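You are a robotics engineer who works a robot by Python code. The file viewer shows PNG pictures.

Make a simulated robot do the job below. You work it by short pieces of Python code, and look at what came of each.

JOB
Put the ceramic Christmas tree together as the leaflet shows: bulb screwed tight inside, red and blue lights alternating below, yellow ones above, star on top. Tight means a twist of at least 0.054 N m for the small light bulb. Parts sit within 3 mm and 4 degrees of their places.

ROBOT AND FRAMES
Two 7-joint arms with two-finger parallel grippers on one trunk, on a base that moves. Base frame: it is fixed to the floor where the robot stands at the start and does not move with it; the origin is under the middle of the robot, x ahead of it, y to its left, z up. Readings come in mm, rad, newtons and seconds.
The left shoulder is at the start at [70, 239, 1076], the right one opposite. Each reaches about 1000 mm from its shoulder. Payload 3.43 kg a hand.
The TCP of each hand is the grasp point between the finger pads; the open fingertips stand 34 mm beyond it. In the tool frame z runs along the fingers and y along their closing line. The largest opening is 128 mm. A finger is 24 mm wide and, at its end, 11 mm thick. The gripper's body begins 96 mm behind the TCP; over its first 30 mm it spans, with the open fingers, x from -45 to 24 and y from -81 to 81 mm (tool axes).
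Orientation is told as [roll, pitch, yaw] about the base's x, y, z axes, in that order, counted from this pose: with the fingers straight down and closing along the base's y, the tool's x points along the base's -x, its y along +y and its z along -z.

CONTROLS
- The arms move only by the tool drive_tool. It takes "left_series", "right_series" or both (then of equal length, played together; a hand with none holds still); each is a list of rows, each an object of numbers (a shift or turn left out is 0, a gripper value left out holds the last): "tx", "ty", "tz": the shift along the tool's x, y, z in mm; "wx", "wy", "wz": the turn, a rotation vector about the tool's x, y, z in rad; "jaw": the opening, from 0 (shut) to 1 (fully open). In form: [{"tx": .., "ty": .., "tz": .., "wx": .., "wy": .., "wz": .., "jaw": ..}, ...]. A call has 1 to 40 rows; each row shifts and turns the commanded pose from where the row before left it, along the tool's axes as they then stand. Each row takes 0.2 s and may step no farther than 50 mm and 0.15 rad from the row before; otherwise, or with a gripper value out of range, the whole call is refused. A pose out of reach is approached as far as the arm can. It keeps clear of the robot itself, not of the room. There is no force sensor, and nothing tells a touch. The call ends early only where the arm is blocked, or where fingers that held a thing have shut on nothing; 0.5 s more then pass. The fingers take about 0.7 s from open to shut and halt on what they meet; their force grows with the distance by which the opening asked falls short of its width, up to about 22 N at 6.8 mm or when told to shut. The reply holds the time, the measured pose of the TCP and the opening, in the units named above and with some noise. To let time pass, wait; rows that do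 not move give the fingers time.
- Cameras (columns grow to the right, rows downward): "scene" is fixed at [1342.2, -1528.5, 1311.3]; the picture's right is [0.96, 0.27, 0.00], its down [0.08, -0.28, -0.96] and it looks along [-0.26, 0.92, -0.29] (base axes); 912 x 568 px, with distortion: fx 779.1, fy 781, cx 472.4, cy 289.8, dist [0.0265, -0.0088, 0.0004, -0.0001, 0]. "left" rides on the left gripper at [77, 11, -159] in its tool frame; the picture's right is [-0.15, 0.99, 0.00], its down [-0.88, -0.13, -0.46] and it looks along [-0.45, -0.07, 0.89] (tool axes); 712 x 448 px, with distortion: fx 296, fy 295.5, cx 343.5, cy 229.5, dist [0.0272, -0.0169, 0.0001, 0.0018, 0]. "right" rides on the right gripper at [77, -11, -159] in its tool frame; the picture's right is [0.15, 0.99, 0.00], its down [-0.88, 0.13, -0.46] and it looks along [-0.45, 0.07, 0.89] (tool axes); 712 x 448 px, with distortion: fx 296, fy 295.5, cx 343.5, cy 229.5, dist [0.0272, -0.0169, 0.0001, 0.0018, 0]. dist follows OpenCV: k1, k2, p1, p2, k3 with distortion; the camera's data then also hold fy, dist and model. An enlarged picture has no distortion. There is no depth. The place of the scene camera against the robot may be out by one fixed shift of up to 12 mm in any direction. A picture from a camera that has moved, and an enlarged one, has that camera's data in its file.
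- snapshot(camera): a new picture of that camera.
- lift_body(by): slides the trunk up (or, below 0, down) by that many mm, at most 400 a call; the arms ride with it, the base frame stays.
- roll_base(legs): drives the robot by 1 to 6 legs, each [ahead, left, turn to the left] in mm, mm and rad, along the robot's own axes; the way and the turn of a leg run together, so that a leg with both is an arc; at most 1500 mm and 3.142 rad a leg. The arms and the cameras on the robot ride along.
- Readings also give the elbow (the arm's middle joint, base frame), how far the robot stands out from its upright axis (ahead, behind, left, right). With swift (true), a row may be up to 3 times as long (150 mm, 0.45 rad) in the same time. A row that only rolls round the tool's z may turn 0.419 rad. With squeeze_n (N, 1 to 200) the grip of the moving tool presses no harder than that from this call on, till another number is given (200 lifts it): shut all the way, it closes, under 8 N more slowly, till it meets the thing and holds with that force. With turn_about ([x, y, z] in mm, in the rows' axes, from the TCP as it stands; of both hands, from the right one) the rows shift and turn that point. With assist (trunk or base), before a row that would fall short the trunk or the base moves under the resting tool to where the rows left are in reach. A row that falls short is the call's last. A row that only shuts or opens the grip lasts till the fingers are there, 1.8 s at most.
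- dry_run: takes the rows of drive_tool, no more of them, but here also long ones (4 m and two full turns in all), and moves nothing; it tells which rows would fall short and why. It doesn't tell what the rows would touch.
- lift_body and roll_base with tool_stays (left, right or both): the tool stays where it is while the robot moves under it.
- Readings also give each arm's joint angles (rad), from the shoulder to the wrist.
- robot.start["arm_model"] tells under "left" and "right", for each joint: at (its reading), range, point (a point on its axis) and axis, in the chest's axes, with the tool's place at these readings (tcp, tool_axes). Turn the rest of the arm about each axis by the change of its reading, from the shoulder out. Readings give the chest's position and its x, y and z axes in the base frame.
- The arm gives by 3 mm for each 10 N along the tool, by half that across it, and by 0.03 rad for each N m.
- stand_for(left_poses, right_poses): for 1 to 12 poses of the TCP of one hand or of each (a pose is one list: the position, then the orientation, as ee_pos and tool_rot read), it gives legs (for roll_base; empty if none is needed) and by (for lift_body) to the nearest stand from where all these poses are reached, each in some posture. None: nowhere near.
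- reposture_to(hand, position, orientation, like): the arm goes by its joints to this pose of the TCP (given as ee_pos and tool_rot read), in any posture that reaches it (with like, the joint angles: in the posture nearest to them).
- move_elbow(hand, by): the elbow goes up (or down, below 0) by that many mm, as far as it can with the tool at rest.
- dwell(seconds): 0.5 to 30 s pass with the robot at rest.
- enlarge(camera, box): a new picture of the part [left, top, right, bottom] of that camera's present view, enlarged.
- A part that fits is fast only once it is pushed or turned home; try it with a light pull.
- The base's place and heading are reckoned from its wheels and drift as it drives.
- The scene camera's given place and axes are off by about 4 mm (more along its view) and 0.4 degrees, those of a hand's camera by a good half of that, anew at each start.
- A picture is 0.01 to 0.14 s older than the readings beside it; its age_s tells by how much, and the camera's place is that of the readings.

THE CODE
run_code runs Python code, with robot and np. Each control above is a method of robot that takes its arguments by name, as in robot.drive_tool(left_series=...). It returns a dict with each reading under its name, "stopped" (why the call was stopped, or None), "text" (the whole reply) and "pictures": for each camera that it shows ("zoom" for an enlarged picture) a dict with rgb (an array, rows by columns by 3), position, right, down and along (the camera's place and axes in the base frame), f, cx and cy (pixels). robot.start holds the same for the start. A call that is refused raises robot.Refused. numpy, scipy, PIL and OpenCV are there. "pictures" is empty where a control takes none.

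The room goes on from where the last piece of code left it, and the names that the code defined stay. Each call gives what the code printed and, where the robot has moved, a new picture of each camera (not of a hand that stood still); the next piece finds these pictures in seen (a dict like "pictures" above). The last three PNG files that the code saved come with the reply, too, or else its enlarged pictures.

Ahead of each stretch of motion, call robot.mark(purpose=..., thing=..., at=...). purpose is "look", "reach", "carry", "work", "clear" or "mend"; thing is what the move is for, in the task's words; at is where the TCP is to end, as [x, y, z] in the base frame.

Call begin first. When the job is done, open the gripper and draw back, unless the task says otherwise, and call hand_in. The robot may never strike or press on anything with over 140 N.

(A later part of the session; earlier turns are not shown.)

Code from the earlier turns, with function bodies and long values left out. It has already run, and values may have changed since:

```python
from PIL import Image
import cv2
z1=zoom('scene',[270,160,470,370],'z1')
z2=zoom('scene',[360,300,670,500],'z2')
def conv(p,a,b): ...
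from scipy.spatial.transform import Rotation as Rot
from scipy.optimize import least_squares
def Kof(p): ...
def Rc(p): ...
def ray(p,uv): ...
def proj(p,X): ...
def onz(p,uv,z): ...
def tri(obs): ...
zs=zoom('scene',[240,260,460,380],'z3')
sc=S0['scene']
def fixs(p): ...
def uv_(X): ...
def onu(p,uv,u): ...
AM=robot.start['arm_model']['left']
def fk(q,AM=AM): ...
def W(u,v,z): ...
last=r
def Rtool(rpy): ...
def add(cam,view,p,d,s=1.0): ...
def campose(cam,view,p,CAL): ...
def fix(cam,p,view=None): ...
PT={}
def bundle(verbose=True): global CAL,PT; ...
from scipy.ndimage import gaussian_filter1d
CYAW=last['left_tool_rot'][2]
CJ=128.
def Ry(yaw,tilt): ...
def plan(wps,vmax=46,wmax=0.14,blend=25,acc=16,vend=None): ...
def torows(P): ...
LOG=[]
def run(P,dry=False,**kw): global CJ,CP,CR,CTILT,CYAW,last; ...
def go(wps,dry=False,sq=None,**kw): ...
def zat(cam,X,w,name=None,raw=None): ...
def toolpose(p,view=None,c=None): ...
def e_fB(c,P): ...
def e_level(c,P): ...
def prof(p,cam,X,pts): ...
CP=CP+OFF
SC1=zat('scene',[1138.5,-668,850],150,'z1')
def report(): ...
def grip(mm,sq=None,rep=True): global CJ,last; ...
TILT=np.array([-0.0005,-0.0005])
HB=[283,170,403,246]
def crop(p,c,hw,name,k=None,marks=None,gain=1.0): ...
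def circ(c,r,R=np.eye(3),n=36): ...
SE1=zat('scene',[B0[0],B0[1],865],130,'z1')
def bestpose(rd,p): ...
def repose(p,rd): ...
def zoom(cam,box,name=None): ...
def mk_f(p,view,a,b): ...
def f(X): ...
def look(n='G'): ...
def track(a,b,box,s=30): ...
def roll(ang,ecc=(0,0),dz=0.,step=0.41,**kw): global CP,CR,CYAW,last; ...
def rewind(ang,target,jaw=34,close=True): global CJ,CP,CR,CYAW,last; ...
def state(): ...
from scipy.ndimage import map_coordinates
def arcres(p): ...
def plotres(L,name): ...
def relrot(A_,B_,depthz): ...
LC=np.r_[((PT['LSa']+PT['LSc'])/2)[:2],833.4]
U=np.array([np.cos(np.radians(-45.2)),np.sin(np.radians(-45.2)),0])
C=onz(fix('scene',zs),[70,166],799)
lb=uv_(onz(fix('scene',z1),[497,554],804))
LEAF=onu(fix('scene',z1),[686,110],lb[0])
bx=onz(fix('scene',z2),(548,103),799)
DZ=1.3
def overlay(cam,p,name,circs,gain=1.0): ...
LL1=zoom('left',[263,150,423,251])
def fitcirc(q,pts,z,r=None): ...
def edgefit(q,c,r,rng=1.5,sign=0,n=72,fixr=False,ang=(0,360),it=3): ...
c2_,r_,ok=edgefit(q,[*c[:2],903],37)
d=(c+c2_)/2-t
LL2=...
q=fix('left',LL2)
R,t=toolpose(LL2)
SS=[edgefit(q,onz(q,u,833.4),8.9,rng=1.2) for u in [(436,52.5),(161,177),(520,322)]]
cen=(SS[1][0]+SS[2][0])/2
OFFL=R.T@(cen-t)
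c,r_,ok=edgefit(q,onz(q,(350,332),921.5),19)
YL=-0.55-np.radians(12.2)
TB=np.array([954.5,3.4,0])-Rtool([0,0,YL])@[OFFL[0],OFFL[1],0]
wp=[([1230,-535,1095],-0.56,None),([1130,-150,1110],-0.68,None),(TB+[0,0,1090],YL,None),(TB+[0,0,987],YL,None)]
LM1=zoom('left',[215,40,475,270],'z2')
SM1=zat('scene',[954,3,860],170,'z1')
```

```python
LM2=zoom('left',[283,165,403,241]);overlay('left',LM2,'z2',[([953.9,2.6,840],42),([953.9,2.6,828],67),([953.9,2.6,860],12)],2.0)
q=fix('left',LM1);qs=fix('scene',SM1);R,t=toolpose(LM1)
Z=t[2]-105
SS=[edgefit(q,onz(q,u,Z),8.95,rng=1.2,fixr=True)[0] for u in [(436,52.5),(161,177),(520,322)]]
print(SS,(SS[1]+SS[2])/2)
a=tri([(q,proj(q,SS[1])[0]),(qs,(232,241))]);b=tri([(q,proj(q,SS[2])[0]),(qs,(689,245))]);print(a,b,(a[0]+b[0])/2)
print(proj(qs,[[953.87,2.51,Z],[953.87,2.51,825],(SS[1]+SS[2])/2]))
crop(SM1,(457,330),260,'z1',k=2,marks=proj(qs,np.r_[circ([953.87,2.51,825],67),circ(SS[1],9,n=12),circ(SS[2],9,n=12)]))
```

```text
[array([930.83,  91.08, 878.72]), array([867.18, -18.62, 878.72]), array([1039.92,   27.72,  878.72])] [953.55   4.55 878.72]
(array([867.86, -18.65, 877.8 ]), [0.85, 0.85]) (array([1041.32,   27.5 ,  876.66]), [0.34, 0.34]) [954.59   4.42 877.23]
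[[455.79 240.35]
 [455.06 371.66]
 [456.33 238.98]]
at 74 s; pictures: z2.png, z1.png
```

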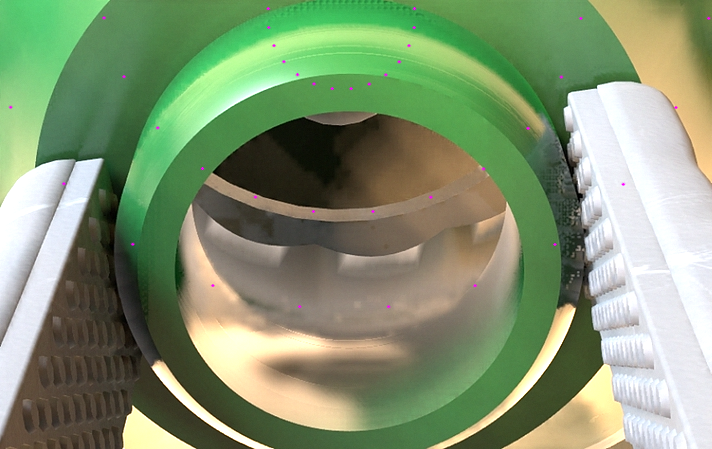

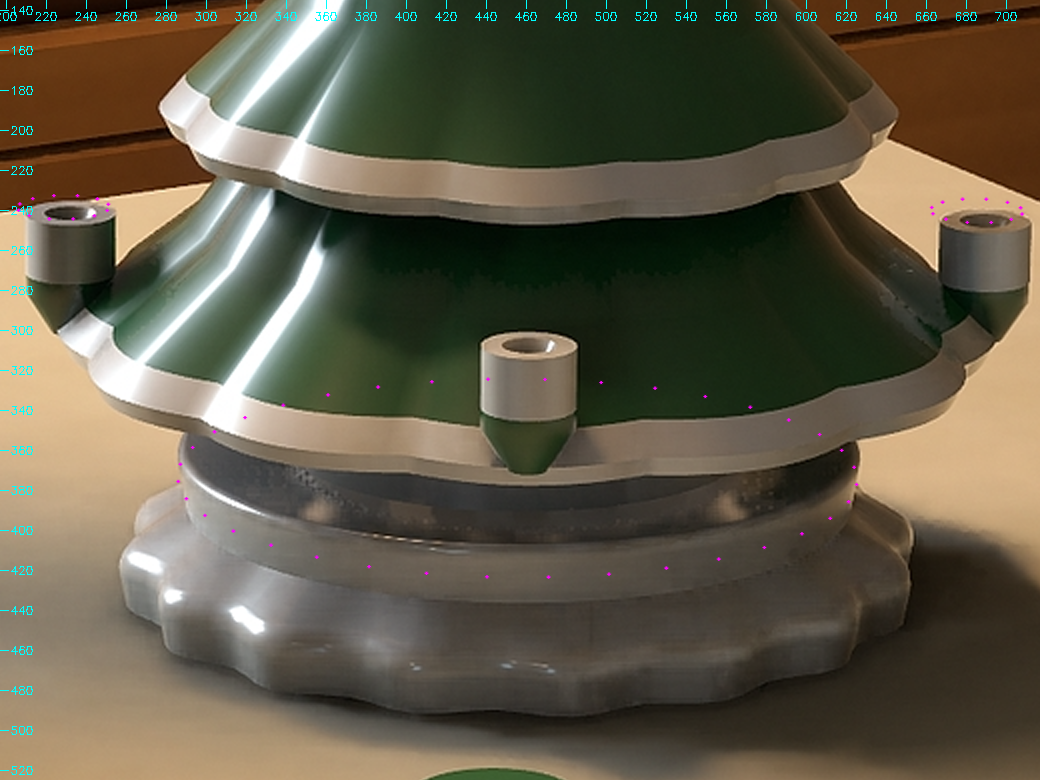

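```python
P1=CP+[-0.8,-1.8,0]
go([(P1+[0,0,-4],YL+0.004,None),(P1+[0,0,-20.5],None,None)],vmax=4.5,acc=3,blend=2)
LN1=zoom('left',[215,40,475,270],'z2');SN1=zat('scene',[954,3,860],170,'z1')
for b in [(205,230,260,300),(432,295,490,375),(662,235,718,305),(360,20,425,90)]: print(track(SM1,SN1,b,60)*[0.392,0.407,1])
print('base',track(SM1,SN1,(255,430,655,495),10))
```

```text
t 75.5 cmd [954.63   1.48 966.5 ] -0.759 | meas-cmd [-1.83  0.82  1.2 ] cam-cmd [0.06 0.6  1.19] camrot [ 5.94 -3.04  0.08] rot [0.008, -0.001, -0.758] open 51.7 
   q [0.843, 1.578, -1.318, 1.754, 1.475, -1.098, -0.567] elbow [647.8, 21.9, 1356.0] chest 1374.1
[-1.53 17.83  0.82]
[-1.06 18.24  0.97]
[-1.92 16.36  0.99]
[-2.1  18.02  0.98]
base [-0.21  0.6   0.94]
at 76 s; pictures: scene, left, z2.png, z1.png
```

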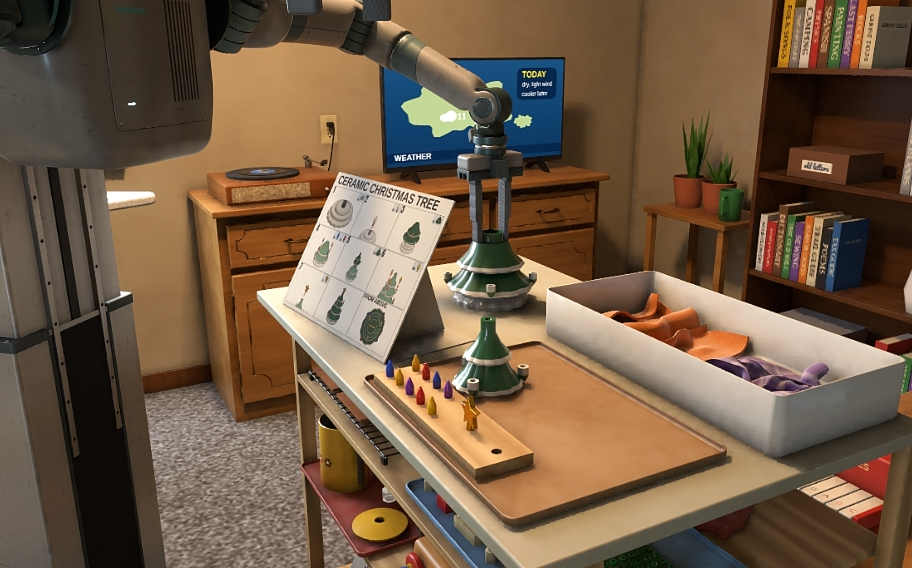

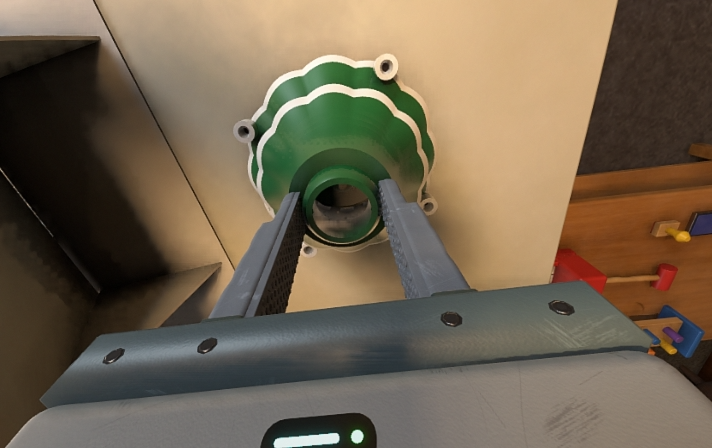

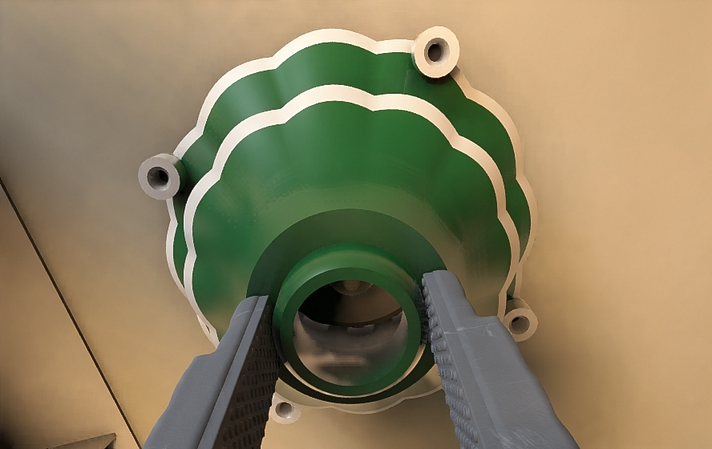

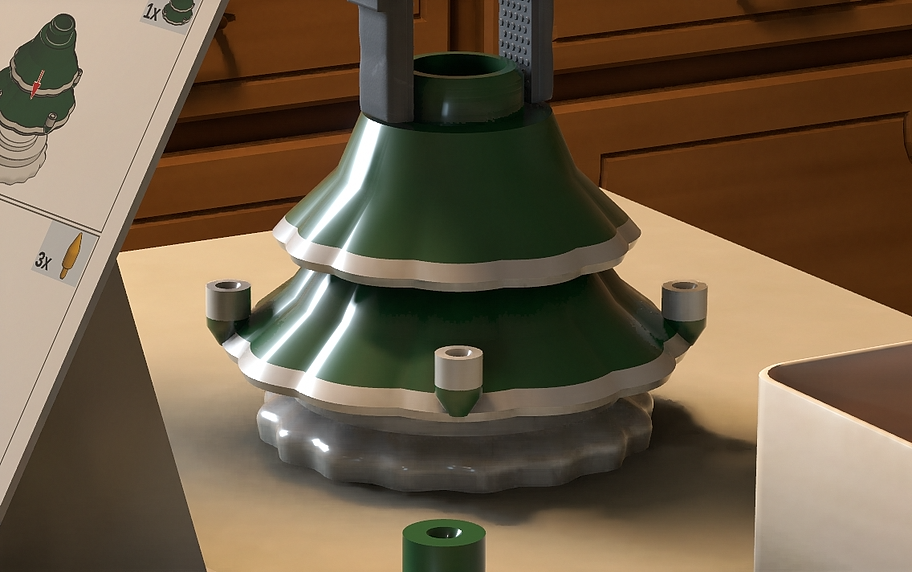

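```python
robot.mark(purpose='work',thing='lower tier of the tree',at=(CP+[0,0,-4]).tolist())
def tr_tier(a):
    print('tier',[track(SN1,a,b,14)[:2]*[0.392,0.407] for b in [(202,275,255,340),(430,340,488,420),(658,276,714,345)]],'base',track(SN1,a,(255,445,655,497),12)*[0.392,0.407,1])
go([(CP+[0.3,0.6,-4],None,None)],vmax=2.5,acc=2.5)
SN2=zat('scene',[954,3,860],170);tr_tier(SN2)
go([(CP+[0,0,11],None,None)],vmax=4,acc=4)
SN3=zat('scene',[954,3,860],170,'z1');tr_tier(SN3)
```

```text
t 76.3 cmd [954.93   2.08 962.5 ] -0.759 | meas-cmd [-1.93  0.22  5.2 ] cam-cmd [-0.66  2.05  5.32] camrot [ 3.38 -0.53  1.34] rot [0.004, 0.0, -0.758] open 51.7 
   q [0.841, 1.573, -1.316, 1.742, 1.482, -1.1, -0.579] elbow [650.7, 23.0, 1356.1] chest 1373.2
tier [array([0.05, 0.31]), array([-0.04, -0.26]), array([0.03, 0.39])] base [-0.    0.01  1.  ]
t 77.6 cmd [954.93   2.08 973.5 ] -0.759 | meas-cmd [-0.23 -0.98 -1.5 ] cam-cmd [-0.14 -1.07 -1.52] camrot [ 1.01  1.3  -1.68] rot [0.0, -0.001, -0.758] open 51.7 
   q [0.845, 1.58, -1.309, 1.756, 1.482, -1.112, -0.572] elbow [648.1, 21.5, 1358.4] chest 1371.7
tier [array([ 0.01, -3.98]), array([-0.01, -3.62]), array([ 0.24, -2.95])] base [ 0.03 -0.02  1.  ]
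at 78 s; pictures: scene, left, z1.png
```

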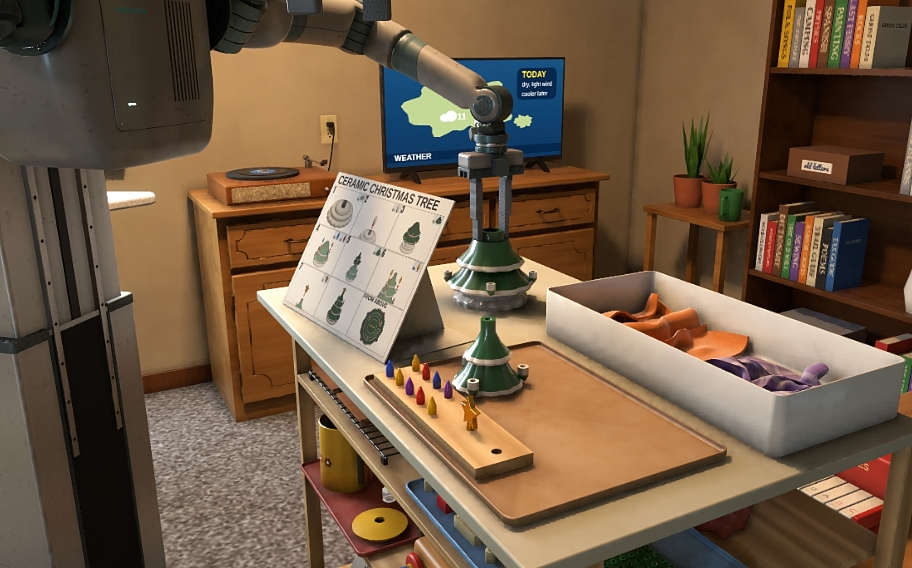

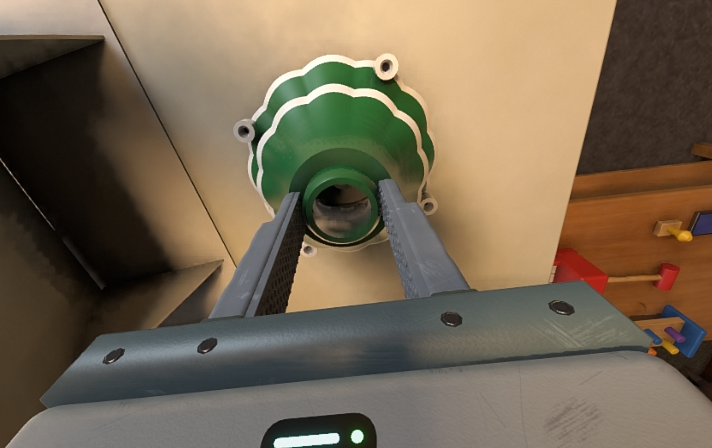

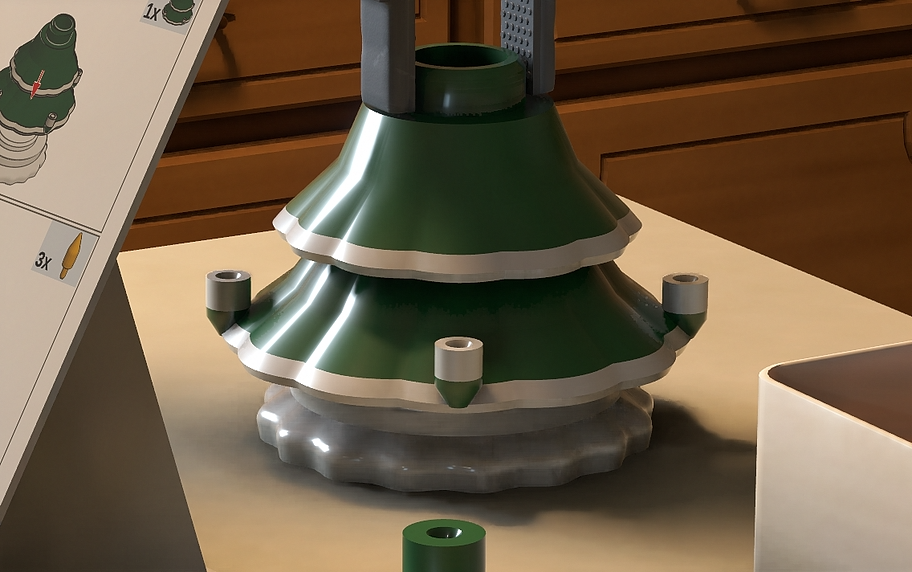

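```python
prof(SC1,'scene',PT['rk2'],[(338,502),(338,569)]);prof(SC1,'scene',PT['rk1'],[(691,405),(690,473)])
qs=fix('scene',SE1)
for r_,uv in [(45.6,(455,440)),(12,(455,374.5))]:
    o,v=ray(qs,uv);d=np.r_[(PT['sock']-o)[:2],0];L=np.linalg.norm(d);print('foot of r',r_,(o+v*(L-r_)/(v@d/L))[2])
P1=np.array([954.9,2.3,0])
P=np.array([[*P1[:2],z,CYAW,0] for z in [978,984,988,989,988,984,979,974,970,966,963,961.5]])
run(P)
SN4=zat('scene',[954,3,860],170,'z1');tr_tier(SN4)
LN4=zoom('left',[215,40,475,270],'z2')
```

```text
(338, 502) r 0.02 z 820.91
(338, 569) r 0.02 z 805.73
(691, 405) r 0.02 z 820.29
(690, 473) r 0.16 z 804.37
foot of r 45.6 831.4078627557051
foot of r 12 841.496228993065
t 80.2 cmd [954.9   2.3 961.5] -0.759 | meas-cmd [-1.4  1.8  6. ] cam-cmd [-1.66  0.72  6.15] camrot [3.42 0.85 2.96] rot [0.002, 0.001, -0.756] open 51.7 
   q [0.831, 1.571, -1.306, 1.738, 1.484, -1.101, -0.581] elbow [648.9, 23.9, 1353.6] chest 1372.2
tier [array([0.32, 0.06]), array([ 0.28, -0.49]), array([0.25, 0.05])] base [ 0.01 -0.    1.  ]
at 80 s; pictures: scene, left, z1.png, z2.png
```

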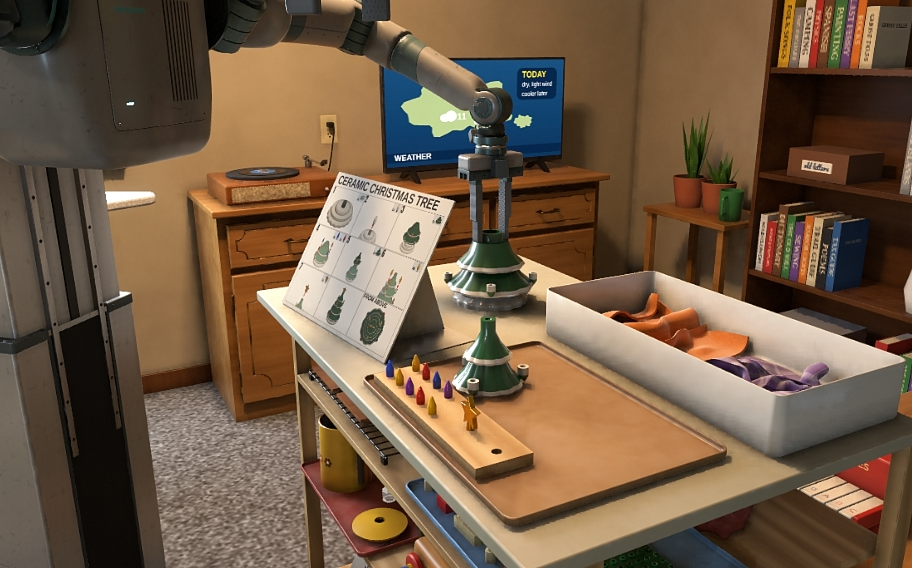

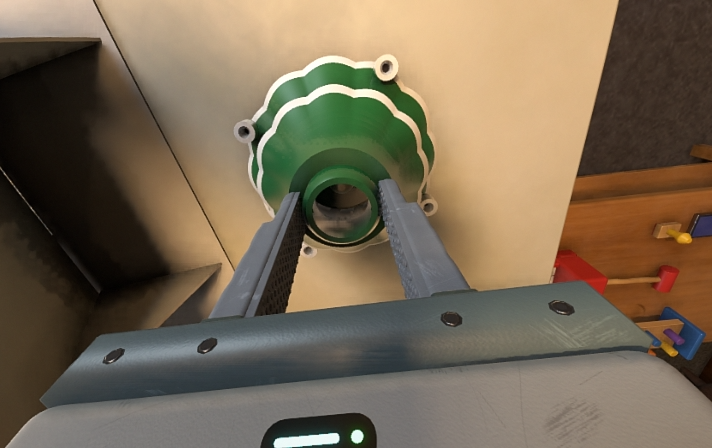

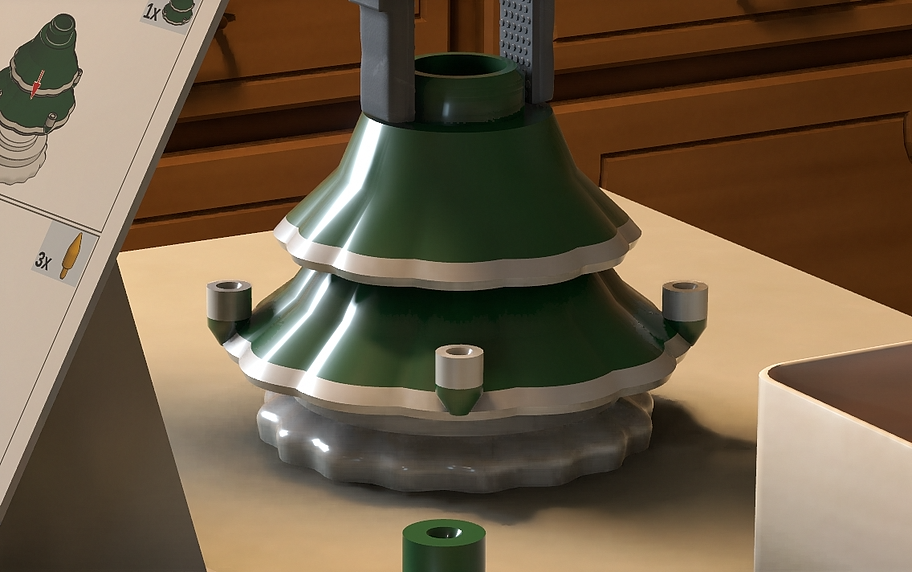

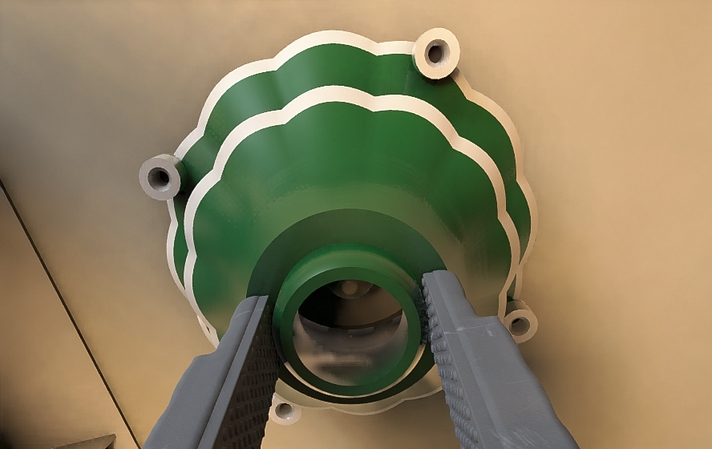

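```python
robot.mark(purpose='clear',thing='lower tier of the tree',at=[954.9,2.3,970])
run(np.array([[954.9,2.3,966,CYAW,0],[954.9,2.3,969.2,CYAW,0],[954.9,2.3,969.2,CYAW,68]]))
SO1=zat('scene',[954,3,860],170,'z1');tr_tier(SO1)
LO1=zoom('left',[215,40,475,270],'z2')
q=fix('left',LO1);qs=fix('scene',SO1)
TC=np.array([954.0,2.8,859.8])
def sockpos(deg,r=89.6,c=None): c=TC if c is None else c;return c+[r*np.cos(np.radians(deg)),r*np.sin(np.radians(deg)),0]
for a in [105,195,15]:
    p=zat('left',sockpos(a),120);print(a,edgefit(fix('left',p),sockpos(a),9,rng=2.2),sockpos(a))
def chest(rd): return np.array(rd['chest axes']).T,np.array(rd['chest position'])
def swivel(q):
    P=fk(q)[2];s,e,w=P[1],P[3],P[5];n=(w-s)/np.linalg.norm(w-s);d=e-s-n*((e-s)@n);l=np.cross([0,0,1],n);l/=np.linalg.norm(l);return np.degrees(np.arctan2(d@np.cross(n,l),d@l))
print([round(swivel(l[2]['left_joint angles']),1) for l in LOG],swivel(AM['at']))
```

```text
t 81.4 cmd [954.9   2.3 969.2] -0.759 | meas-cmd [-0.7  0.8 -2.5] cam-cmd [-0.35 -0.93 -0.16] camrot [ 2.95  1.63 -4.78] rot [0.003, 0.002, -0.765] open 67.9 
   q [0.829, 1.573, -1.302, 1.745, 1.48, -1.105, -0.583] elbow [648.9, 23.9, 1353.6] chest 1372.0
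tier [array([0.33, 0.07]), array([ 0.31, -0.49]), array([0.25, 0.04])] base [ 0.02 -0.    1.  ]
105 (array([929.56,  90.84, 859.8 ]), np.float64(8.992480726402876), 0.9444444444444444) [930.81  89.35 859.8 ]
195 (array([866.59, -20.19, 859.8 ]), np.float64(8.993460946620262), 0.9583333333333334) [867.45 -20.39 859.8 ]
15 (array([1040.57,   23.87,  859.8 ]), np.float64(9.201889749512898), 0.4583333333333333) [1040.55   25.99  859.8 ]
[np.float64(-1.0), np.float64(-0.3), np.float64(-0.4), np.float64(-1.2), np.float64(22.2), np.float64(24.2), np.float64(24.9), np.float64(24.7), np.float64(24.9), np.float64(25.5), np.float64(25.2), np.float64(24.9), np.float64(24.8), np.float64(24.5), np.float64(24.4), np.float64(24.1), np.float64(23.9), np.float64(23.9), np.float64(23.8), np.float64(23.5), np.float64(23.7), np.float64(24.6), np.float64(24.7), np.float64(24.6), np.float64(-23.7), np.float64(-23.7), np.float64(-23.6), np.float64(-24.7), np.float64(19.0), np.float64(20.6), np.float64(20.6), np.float64(20.2), np.float64(20.6), np.float64(20.5)] -17.535941358211293
at 81 s; pictures: scene, left, z1.png, z2.png
```

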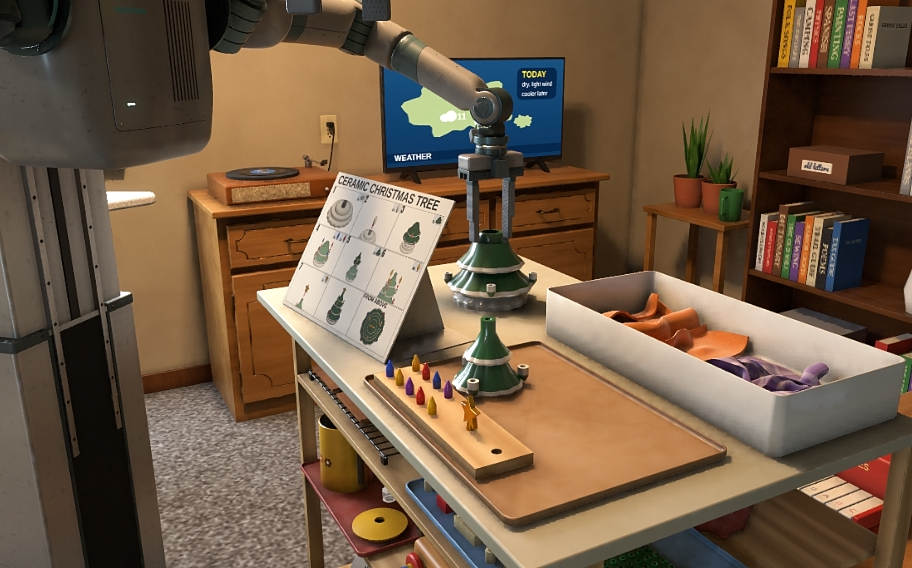

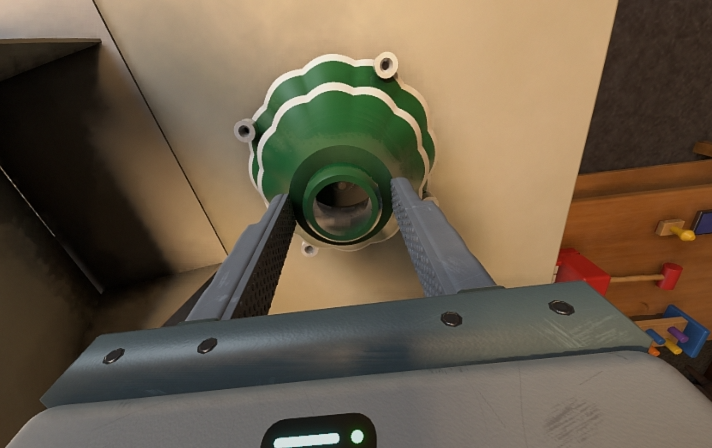

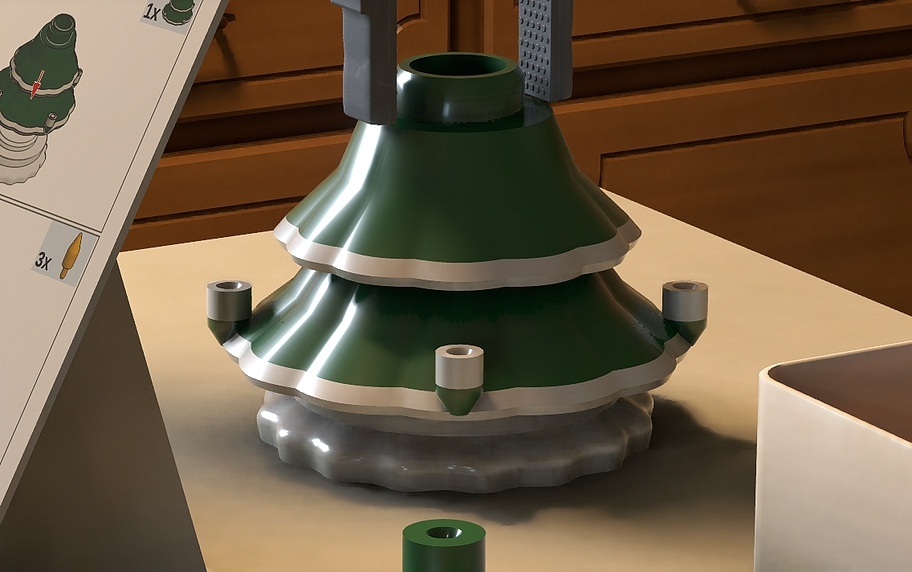

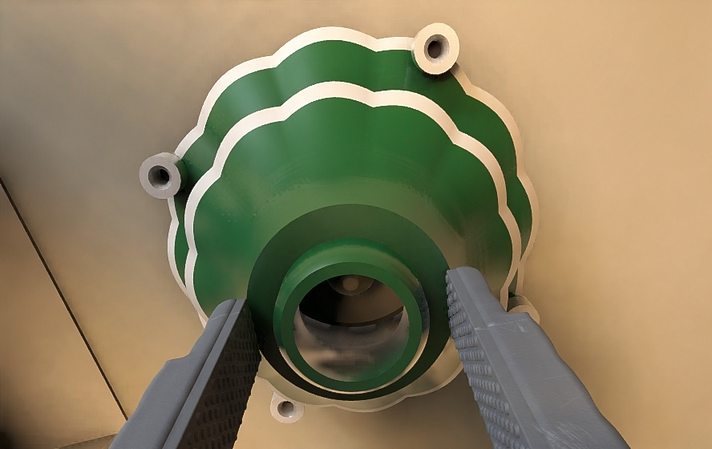

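```python
la=uv_(onz(fix('scene',z1),[217,388],804));LF=[onz(fix('scene',z1),[217,388],804),onz(fix('scene',z1),[497,554],804),LEAF,onu(fix('scene',z1),[372,32],la[0])];print(LF)
a_,b_=np.meshgrid(np.linspace(0,1,40),np.linspace(0,1,30));a_=a_.ravel()[:,None];b_=b_.ravel()[:,None]
LPTS=(LF[0]*(1-a_)+LF[1]*a_)*(1-b_)+(LF[3]*(1-a_)+LF[2]*a_)*b_
def jac(q):
    p,R,_=fk(q);J=np.zeros((6,7))
    for i in range(7):
        d=np.array(q,float);d[i]+=1e-5;p2,R2,_=fk(d);J[:3,i]=(p2-p)/1e-5/1000;J[3:,i]=Rot.from_matrix(R2@R.T).as_rotvec()/1e-5
    return p,R,J
def ikstep(q,pos,Rw,rd):
    Rb,tb=chest(rd);pt=Rb.T@(pos-tb);Rt=Rb.T@Rw;q=np.array(q,float)
    for k in range(4):
        p,R,J=jac(q);e=np.r_[(pt-p)/1000,Rot.from_matrix(Rt@R.T).as_rotvec()];q+=J.T@np.linalg.solve(J@J.T+1e-5*np.eye(6),e)*(0.5 if k==0 else 1)
    return q
def segd(P,a,b):
    t=np.clip((P-a)@(b-a)/((b-a)@(b-a)),0,1);return np.linalg.norm(P-a-t[:,None]*(b-a),axis=1).min()
def boxd(P,lo,hi): return np.linalg.norm(np.maximum(0,np.maximum(np.array(lo)-P,P-np.array(hi))),axis=1).min()
def clear(q,rd):
    Rb,tb=chest(rd);p,R,P=fk(q);P=P@Rb.T+tb;p=Rb@p+tb;R=Rb@R;T=(LPTS-p)@R
    return np.array([segd(LPTS,P[1],P[3])-60,segd(LPTS,P[3],P[5])-52,min(boxd(T,[-48,-82,-190],[45,82,-96]),boxd(T,[-14,-40,-96],[14,40,55])),boxd(T,[40,-25,-200],[112,45,-135])])
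def simpath(P,q=None):
    q=last['left_joint angles'] if q is None else q;cl=[]
    for x in P: q=ikstep(q,x[:3],Ry(x[3],TILT),last);cl.append(clear(q,last))
    print('end q',q,'swivel',round(swivel(q),1),'min clear upper/fore/hand/cam',np.min(cl,0));return q
def setswivel(q,sw):
    q=np.array(q,float);p0,R0_,_=fk(q)
    for k in range(200):
        p,R,J=jac(q);n=np.linalg.svd(J)[2][-1];g=(swivel(q+1e-4*n)-swivel(q))/1e-4;e=sw-swivel(q)
        q+=n*np.clip(e/g,-.05,.05)+np.linalg.pinv(J)@np.r_[(p0-p)/1000,Rot.from_matrix(R0_@R.T).as_rotvec()]
        if abs(e)<0.1:break
    return q
# check the predictor on the trip to the lower tier
sv=(CP,CYAW,CJ);CP,CYAW=LOG[23][0],LOG[23][1]
simpath(plan([([954,3,1015],-0.89,40),([1110,-170,1050],-0.75,60),([1232.2,-542.6,1030],-0.55,76),([1232.2,-542.6,941],-0.55,76)],blend=60),LOG[23][2]['left_joint angles']);CP,CYAW,CJ=sv
for n in ['r1','b2','r2','y3','b1']:
    X=PT[n];print(n)
    for sw in [20,40,55]:
        q=simpath(plan([([954,3,1010],None,None),([1130,-200,1030],-0.76,None),([X[0]+50,X[1]+20,1010],None,None),([X[0],X[1],960],None,None),([X[0],X[1],859],None,None)],blend=60),setswivel(last['left_joint angles'],sw))
print([fk(setswivel(last['left_joint angles'],sw))[2][3] for sw in [20,40,55]])
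```

```text
[array([ 543.77, -144.62,  804.  ]), array([ 876.76, -394.78,  804.  ]), array([ 971.68, -300.53, 1068.84]), array([ 642.04,  -47.04, 1066.86])]
end q [ 1.07  0.31 -1.21  1.31  1.06 -1.62  0.34] swivel -24.1 min clear upper/fore/hand/cam [ 51.58  59.58 109.12 141.24]
r1
end q [ 1.55  0.23 -2.41  1.96  1.14 -0.82  1.14] swivel 36.7 min clear upper/fore/hand/cam [212.94 155.15  72.38  88.93]
end q [-1.46  3.1   0.49  1.96  1.12 -0.56  1.34] swivel 55.0 min clear upper/fore/hand/cam [270.38 177.52  72.38  88.93]
end q [-1.33  3.74 -0.11  1.96  2.22  0.3   0.69] swivel 106.8 min clear upper/fore/hand/cam [311.69 177.52  72.38  88.93]
b2
end q [ 1.56  0.37 -2.44  2.    1.1  -0.81  1.05] swivel 38.0 min clear upper/fore/hand/cam [213.54 113.1   69.73  58.66]
end q [-1.46  2.94  0.48  2.    1.06 -0.58  1.25] swivel 54.4 min clear upper/fore/hand/cam [256.55 136.33  69.73  58.66]
end q [-1.36  3.66 -0.2   2.    2.23  0.38  0.57] swivel 111.1 min clear upper/fore/hand/cam [311.62 146.88  69.73  58.66]
r2
end q [ 1.54  0.45 -2.44  2.09  1.   -0.85  1.09] swivel 37.2 min clear upper/fore/hand/cam [208.3   86.81  62.2   34.67]
end q [-1.5   2.84  0.5   2.09  0.95 -0.67  1.28] swivel 50.8 min clear upper/fore/hand/cam [241.99 105.07  62.2   34.67]
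end q [-1.4   3.68 -0.27  2.09  2.33  0.5   0.47] swivel 116.1 min clear upper/fore/hand/cam [311.78 117.73  62.2   34.67]
y3
end q [ 1.51  0.54 -2.45  2.16  0.91 -0.89  1.12] swivel 36.8 min clear upper/fore/hand/cam [202.86  64.95  39.61  29.96]
end q [-1.53  2.73  0.51  2.16  0.85 -0.74  1.29] swivel 48.6 min clear upper/fore/hand/cam [231.03  78.56  39.61  29.96]
end q [-1.44  3.67 -0.33  2.16  2.4   0.6   0.36] swivel 119.8 min clear upper/fore/hand/cam [311.71  92.88  39.61  29.96]
b1
end q [ 1.47  0.47 -2.43  2.22  0.84 -0.97  1.26] swivel 33.6 min clear upper/fore/hand/cam [185.31  81.48  44.72  69.15]
end q [-1.58  2.79  0.56  2.22  0.79 -0.83  1.42] swivel 44.6 min clear upper/fore/hand/cam [213.47  99.74  44.72  69.15]
end q [-1.46  3.79 -0.3   2.22  2.5   0.65  0.37] swivel 119.5 min clear upper/fore/hand/cam [311.7  126.11  44.72  69.15]
[array([ 92.96, 668.12, -19.46]), array([144.04, 657.79,  56.51]), array([192.69, 636.49, 101.15])]
at 81 s; pictures: none, as the robot has not moved
```

```python
def to_rack(n,yaw,up,jaw=28,z=859.2,sim=False):
    X=PT[n]+[0.7,0.7,0];p=CP.copy()
    wp=[([p[0],p[1],up],None,None)]
    if uv_(p)[0]<400: wp.append(([1075,-115,up+5],CYAW*0.7+yaw*0.3,(CJ+jaw)/2))
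    wp+=[([1125,-290,1010],CYAW*0.35+yaw*0.65,jaw),([X[0]+12,X[1]+5,985],yaw,jaw),([X[0],X[1],930],yaw,jaw),([X[0],X[1],z],yaw,jaw)]
    P=plan(wp,blend=55,acc=12);simpath(P)
    if not sim:
        robot.mark(purpose='reach',thing={'b':'blue light','r':'red light','y':'yellow light'}[n[0]],at=[float(X[0]),float(X[1]),z]);run(P)
    return P
for n in ['b2','r1','b1','r2','y3']:
    for yw in [-0.3,0.26,0.785]: print(n,yw,end=' ');P=to_rack(n,yw,1025,sim=True)
print(P)
```

```text
b2 -0.3 end q [ 0.81  0.62 -1.39  2.    0.9  -1.56  1.01] swivel -16.8 min clear upper/fore/hand/cam [ 9.9  -8.42 74.37 64.8 ]
b2 0.26 end q [ 0.78  0.62 -1.36  2.    0.89 -1.58  1.56] swivel -18.2 min clear upper/fore/hand/cam [  3.46 -12.06  52.38  69.48]
b2 0.785 end q [ 0.76  0.62 -1.34  2.    0.88 -1.59  2.07] swivel -19.5 min clear upper/fore/hand/cam [ -2.72 -15.71  50.19  75.08]
r1 -0.3 end q [ 0.82  0.49 -1.43  1.96  0.88 -1.6   1.1 ] swivel -20.8 min clear upper/fore/hand/cam [-16.28 -16.9   77.17  71.31]
r1 0.26 end q [ 0.8   0.49 -1.4   1.96  0.87 -1.62  1.64] swivel -22.3 min clear upper/fore/hand/cam [-23.28 -22.11  66.44  73.62]
r1 0.785 end q [ 0.78  0.49 -1.37  1.96  0.86 -1.64  2.15] swivel -23.8 min clear upper/fore/hand/cam [-30.47 -27.29  53.78  79.69]
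b1 -0.3 end q [ 0.71  0.72 -1.44  2.22  0.79 -1.59  1.14] swivel -15.3 min clear upper/fore/hand/cam [  5.02 -12.86  31.59  65.08]
b1 0.26 end q [ 0.69  0.72 -1.41  2.22  0.79 -1.61  1.68] swivel -16.6 min clear upper/fore/hand/cam [ -1.03 -16.53  30.28  69.35]
b1 0.785 end q [ 0.67  0.72 -1.38  2.22  0.78 -1.62  2.19] swivel -17.9 min clear upper/fore/hand/cam [ -6.84 -20.18  28.1   74.6 ]
r2 -0.3 end q [ 0.77  0.7  -1.39  2.08  0.88 -1.55  1.02] swivel -14.6 min clear upper/fore/hand/cam [17.72 -6.72 46.51 62.8 ]
r2 0.26 end q [ 0.75  0.7  -1.36  2.08  0.87 -1.57  1.57] swivel -16.0 min clear upper/fore/hand/cam [11.7  -9.93 37.47 68.  ]
r2 0.785 end q [ 0.73  0.69 -1.34  2.08  0.86 -1.58  2.08] swivel -17.2 min clear upper/fore/hand/cam [  5.58 -13.12  38.65  74.32]
y3 -0.3 end q [ 0.73  0.78 -1.4   2.16  0.85 -1.53  1.03] swivel -12.0 min clear upper/fore/hand/cam [26.21 -3.55 11.02 59.08]
y3 0.26 end q [ 0.71  0.78 -1.37  2.16  0.84 -1.55  1.57] swivel -13.2 min clear upper/fore/hand/cam [20.42 -6.34 21.76 67.92]
y3 0.785 end q [ 0.69  0.77 -1.34  2.16  0.84 -1.56  2.09] swivel -14.4 min clear upper/fore/hand/cam [14.69 -9.09 10.58 73.83]
[[ 955.31    1.9   980.47   -0.76   67.93]
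 [ 957.53   -0.27 1001.14   -0.75   67.56]
 [ 969.36  -11.82 1020.6    -0.7    65.59]
 [ 998.32  -40.11 1026.68   -0.59   60.77]
 [1030.62  -71.73 1028.14   -0.47   55.38]
 [1061.08 -104.58 1028.86   -0.34   50.02]
 [1081.92 -143.02 1026.57   -0.21   44.88]
 [1095.23 -185.86 1021.9    -0.08   39.9 ]
 [1107.54 -229.19 1016.95    0.06   34.96]
 [1115.82 -271.39 1011.98    0.19   30.45]
 [1102.77 -307.57 1006.93    0.31   28.26]
 [1071.88 -338.72 1001.81    0.42   28.  ]
 [1038.71 -369.21  996.69    0.53   28.  ]
 [1005.59 -399.6   991.42    0.64   28.  ]
 [ 975.29 -426.82  981.49    0.74   28.  ]
 [ 957.47 -440.45  951.81    0.78   28.  ]
 [ 951.9  -443.35  912.32    0.78   28.  ]
 [ 951.06 -443.71  882.86    0.78   28.  ]
 [ 950.97 -443.74  865.12    0.78   28.  ]
 [ 950.95 -443.75  859.2     0.79   28.  ]]
at 81 s; pictures: none, as the robot has not moved
```

```python
X=PT['b2']+[0.7,0.7,0]
wp1=[([954.9,2.3,1025],None,None),([1075,-115,1030],-0.6,48),([1110,-300,1020],-0.4,28),([X[0]+20,X[1]+10,1010],-0.3,28)]
P=plan(wp1,blend=55,acc=12);q=simpath(P);Rb,tb=chest(last);print(Rb@fk(q)[2][3]+tb)
sv=(CP,CYAW,CJ)
for sw in [0,10,20]:
    q2=setswivel(q,sw);print('sw',sw,q2,Rb@fk(q2)[2][3]+tb)
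    CP,CYAW=P[-1][:3],P[-1][3]
    Q=plan([([X[0],X[1],930],None,None),([X[0],X[1],859],None,None)]);q3=simpath(Q,q2);CP,CYAW=Q[-1][:3],Q[-1][3]
    for n,a,yw in [('r1',-75,-1.31),('b1',15,0.26),('r2',105,-1.31),('y3',195,0.26)]:
        S=sockpos(a)
        Q=plan([([CP[0],CP[1],930],None,None),([CP[0]+25,CP[1],1000],None,None),([1125,-290,1020],CYAW*0.6+yw*0.4,None),([1075,-115,1030],CYAW*0.2+yw*0.8,None),([S[0],S[1],1025],yw,None),([S[0],S[1],897],yw,None)],blend=55);q3=simpath(Q,q3);CP,CYAW=Q[-1][:3],Q[-1][3]
        Y=PT[n]
        Q=plan([([CP[0],CP[1],1010],None,None),([1075,-115,1020],yw*0.7,None),([1125,-290,1010],yw*0.3,None),([Y[0]+25,Y[1],985],0,None),([Y[0],Y[1],930],0,None),([Y[0],Y[1],859],0,None)],blend=55);q3=simpath(Q,q3);CP,CYAW=Q[-1][:3],Q[-1][3]
CP,CYAW,CJ=sv
```

```text
end q [ 1.03  0.66 -1.26  2.17  1.19 -1.77  1.09] swivel -17.9 min clear upper/fore/hand/cam [87.42 88.59 71.75 83.16]
[ 935.8  -164.75 1190.91]
sw 0 [ 1.33  0.68 -1.65  2.17  1.29 -1.49  1.19] [ 965.95 -155.41 1282.71]
end q [ 1.1   0.62 -1.78  2.    1.   -1.32  1.18] swivel 1.5 min clear upper/fore/hand/cam [89.65 31.82 83.87 90.9 ]
end q [ 1.21  1.4  -1.84  1.8   1.34 -0.99 -0.84] swivel 24.6 min clear upper/fore/hand/cam [97.93 42.51 73.92 80.82]
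end q [ 1.1   0.48 -1.79  1.96  1.01 -1.36  1.58] swivel -1.6 min clear upper/fore/hand/cam [67.93 40.6  71.94 73.97]
end q [ 1.16  1.31 -1.71  1.34  1.58 -1.03  0.29] swivel 23.0 min clear upper/fore/hand/cam [76.88 50.44 75.81 84.14]
end q [ 1.03  0.7  -1.84  2.22  0.85 -1.38  1.64] swivel 2.0 min clear upper/fore/hand/cam [79.91 27.43 26.49 69.2 ]
end q [ 1.25  1.51 -1.92  1.42  1.67 -0.9  -1.44] swivel 32.4 min clear upper/fore/hand/cam [87.59 37.32 44.76 79.13]
end q [ 1.1   0.69 -1.83  2.09  0.96 -1.3   1.52] swivel 4.5 min clear upper/fore/hand/cam [100.2   28.71  45.28  65.09]
end q [ 1.23  1.64 -1.96  1.87  1.34 -0.87  0.56] swivel 33.0 min clear upper/fore/hand/cam [108.09  39.33  50.16  54.54]
end q [ 1.09  0.76 -1.86  2.16  0.91 -1.29  1.53] swivel 6.9 min clear upper/fore/hand/cam [106.98  27.63  20.25  54.54]
sw 10 [ 1.5   0.66 -1.87  2.17  1.33 -1.33  1.23] [ 980.35 -163.14 1334.71]
end q [ 1.25  0.58 -1.98  2.    1.05 -1.18  1.27] swivel 11.6 min clear upper/fore/hand/cam [128.6   56.03  83.87  90.9 ]
end q [ 1.43  1.39 -2.1   1.8   1.36 -0.94 -0.83] swivel 28.1 min clear upper/fore/hand/cam [137.67  66.85  73.92  80.82]
end q [ 1.25  0.44 -1.98  1.96  1.06 -1.21  1.67] swivel 9.3 min clear upper/fore/hand/cam [111.99  76.68  71.94  73.97]
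end q [ 1.36  1.29 -1.99  1.34  1.66 -0.96  0.28] swivel 29.0 min clear upper/fore/hand/cam [122.17  86.9   75.81  84.14]
end q [ 1.19  0.65 -2.05  2.22  0.87 -1.25  1.75] swivel 12.1 min clear upper/fore/hand/cam [117.81  45.39  26.49  69.2 ]
end q [ 1.51  1.5  -2.21  1.42  1.69 -0.88 -1.45] swivel 34.3 min clear upper/fore/hand/cam [126.52  55.97  44.76  79.13]
end q [ 1.28  0.64 -2.06  2.09  0.99 -1.15  1.63] swivel 15.7 min clear upper/fore/hand/cam [141.87  48.76  45.28  65.09]
end q [ 1.57  1.66 -2.28  1.87  1.32 -0.91  0.55] swivel 30.5 min clear upper/fore/hand/cam [150.65  59.73  50.16  54.54]
end q [ 1.28  0.7  -2.11  2.16  0.93 -1.14  1.66] swivel 18.4 min clear upper/fore/hand/cam [148.51  41.22  20.25  54.54]
sw 20 [ 1.66  0.61 -2.07  2.17  1.37 -1.16  1.27] [ 992.39 -179.94 1385.14]
end q [ 1.38  0.52 -2.17  2.    1.08 -1.04  1.36] swivel 21.5 min clear upper/fore/hand/cam [163.3   79.25  83.87  90.9 ]
end q [ 1.64  1.35 -2.35  1.8   1.39 -0.88 -0.81] swivel 32.3 min clear upper/fore/hand/cam [173.17  89.7   73.92  80.82]
end q [ 1.38  0.37 -2.17  1.96  1.1  -1.05  1.76] swivel 20.2 min clear upper/fore/hand/cam [153.28 110.98  71.94  73.97]
end q [ 1.55  1.26 -2.26  1.34  1.75 -0.88  0.27] swivel 35.4 min clear upper/fore/hand/cam [164.29 120.98  75.81  84.14]
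end q [ 1.33  0.58 -2.24  2.22  0.87 -1.12  1.87] swivel 22.0 min clear upper/fore/hand/cam [151.04  61.24  26.49  69.2 ]
end q [ 1.78  1.48 -2.53  1.42  1.73 -0.84 -1.45] swivel 37.4 min clear upper/fore/hand/cam [160.85  72.31  44.76  79.13]
end q [ 1.44  0.54 -2.29  2.09  1.01 -0.98  1.75] swivel 27.7 min clear upper/fore/hand/cam [181.15  70.94  45.28  65.09]
end q [ 2.05  1.74 -2.66  1.87  1.28 -1.02  0.51] swivel 22.8 min clear upper/fore/hand/cam [190.98  81.42  50.16  54.54]
end q [ 1.45  0.59 -2.36  2.16  0.92 -0.97  1.81] swivel 31.3 min clear upper/fore/hand/cam [188.18  57.98  20.25  54.54]
at 81 s; pictures: none, as the robot has not moved
```

```python
robot.mark(purpose='reach',thing='blue light',at=[float(X[0]),float(X[1]),859.])
run(plan(wp1,blend=55,acc=12));print(swivel(last['left_joint angles']))
by=1335-last['left_elbow'][2];print(by)
if by>25:
    last=robot.move_elbow(hand='left',by=float(by));print(last['text']);report();print(swivel(last['left_joint angles']))
LP1=zoom('left',[223,60,463,211],'z2');overlay('left',LP1,'z2',[(PT[n],0) for n in ['b1','b2','p1','p2','r1','r2','y1','y2','y3']])
```

```text
t 86.1 cmd [1023.96 -486.68 1010.  ] -0.3 | meas-cmd [-2.06  1.28 -2.9 ] cam-cmd [-1.91  0.77 -1.84] camrot [-0.13  0.63 -4.67] rot [0.001, 0.0, -0.301] open 27.9 
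   q [1.035, 0.67, -1.295, 2.187, 1.185, -1.745, 1.108] elbow [933.9, -162.2, 1195.5] chest 1371.6
-16.335332037817373
139.5
time: 87.9
left_ee_pos: [1022.7, -486.6, 1008.1]
left_tool_rot: [0.001, -0.001, -0.301]
left_opening: 27.9
left_joint angles: [1.515, 0.66, -1.899, 2.185, 1.314, -1.304, 1.253]
left_elbow: [978.1, -163.9, 1337.2]
right_ee_pos: [1073.9, -911.8, 1368.4]
right_tool_rot: [0.0, 0.003, 0.013]
right_opening: 128.2
right_joint angles: [1.808, 0.845, -1.213, 1.932, -1.208, 2.0, -1.946]
right_elbow: [932.5, -1182.6, 1453.0]
trunk travel left (down, up): [-848.0, 92.0]
robot x, y, heading: [557.7, -647.0, 0.015]
stands out: [563.0, 299.0, 555.0, 621.0]
chest position: [565.0, -647.6, 1371.7]
chest axes: [[0.9999, 0.0119, -0.004], [-0.0119, 0.9999, 0.0004], [0.004, -0.0003, 1.0]]
t 87.9 cmd [1023.96 -486.68 1010.  ] -0.3 | meas-cmd [-1.26  0.08 -1.9 ] cam-cmd [-0.87  0.49 -2.48] camrot [ 0.32 -0.42 -2.43] rot [0.001, -0.001, -0.301] open 27.9 
   q [1.515, 0.66, -1.899, 2.185, 1.314, -1.304, 1.253] elbow [978.1, -163.9, 1337.2] chest 1371.7
11.34420780935998
at 88 s; pictures: scene, left, z2.png
```

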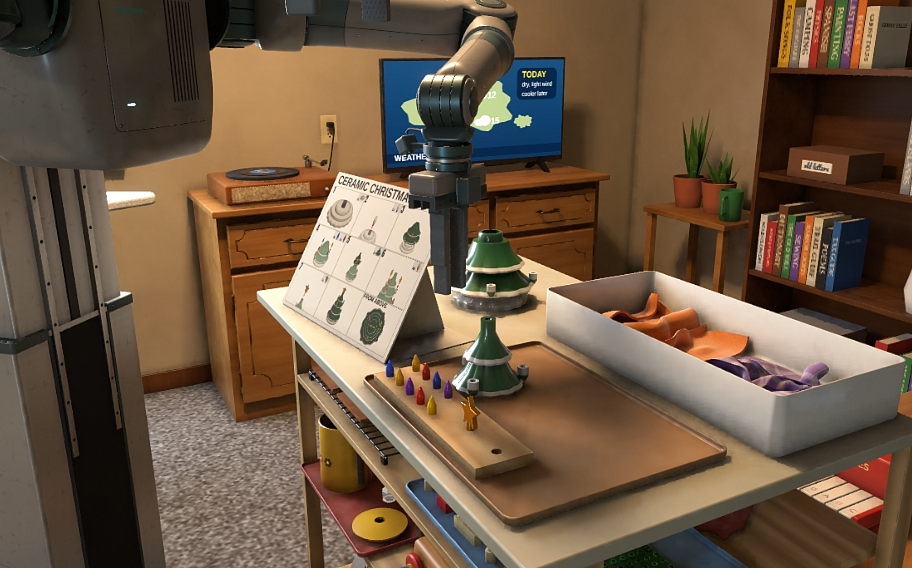

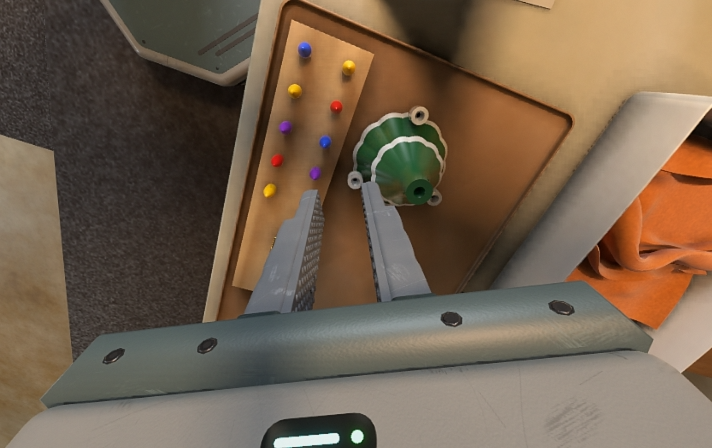

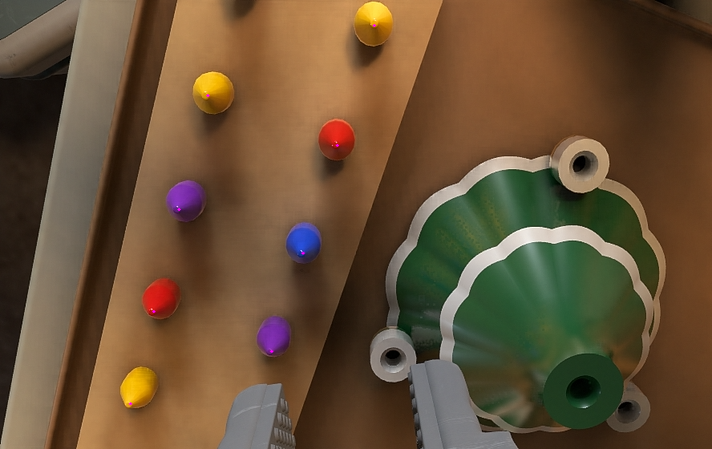

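```python
X=PT['b2']+[1.2,-0.2,0]
P=plan([([X[0],X[1],920],None,None),([X[0],X[1],859.4],None,None)],blend=40,acc=10);simpath(P);run(P)
def light_in_tool(n,name='z2'):
    p=zoom('left',HB);q=fix('left',p);R,t=toolpose(p)
    crop(p,proj(q,PT[n]-[0,0,10])[0],130,name,marks=np.r_[proj(q,PT[n]),proj(q,circ([*PT[n][:2],833.5],6.5)),proj(q,circ([*PT[n][:2],825],6.5))],gain=1.3)
    print('map in tool',R.T@(PT[n]-t),'tip px',proj(q,PT[n]),'axis px',proj(q,t+R@[0,0,t[2]-846.7]));return p
LQ1=light_in_tool('b2');SQ1=zat('scene',PT['b2'],130,'z1')
```

```text
end q [ 1.27  0.58 -2.    2.    1.05 -1.17  1.28] swivel 12.8 min clear upper/fore/hand/cam [133.3   59.8   84.9   91.72]
t 89.9 cmd [1004.46 -497.58  859.4 ] -0.3 | meas-cmd [-1.86 -0.52 -3.  ] cam-cmd [-0.33  1.39 -1.66] camrot [ 2.81  0.91 -3.82] rot [0.001, 0.0, -0.301] open 27.9 
   q [1.26, 0.574, -2.016, 2.005, 1.03, -1.161, 1.293] elbow [977.9, -196.3, 1239.1] chest 1371.4
map in tool [-0.2   0.3   9.67] tip px [[351.4  277.16]] axis px [[348.29 275.76]]
at 90 s; pictures: scene, left, z2.png, z1.png
```

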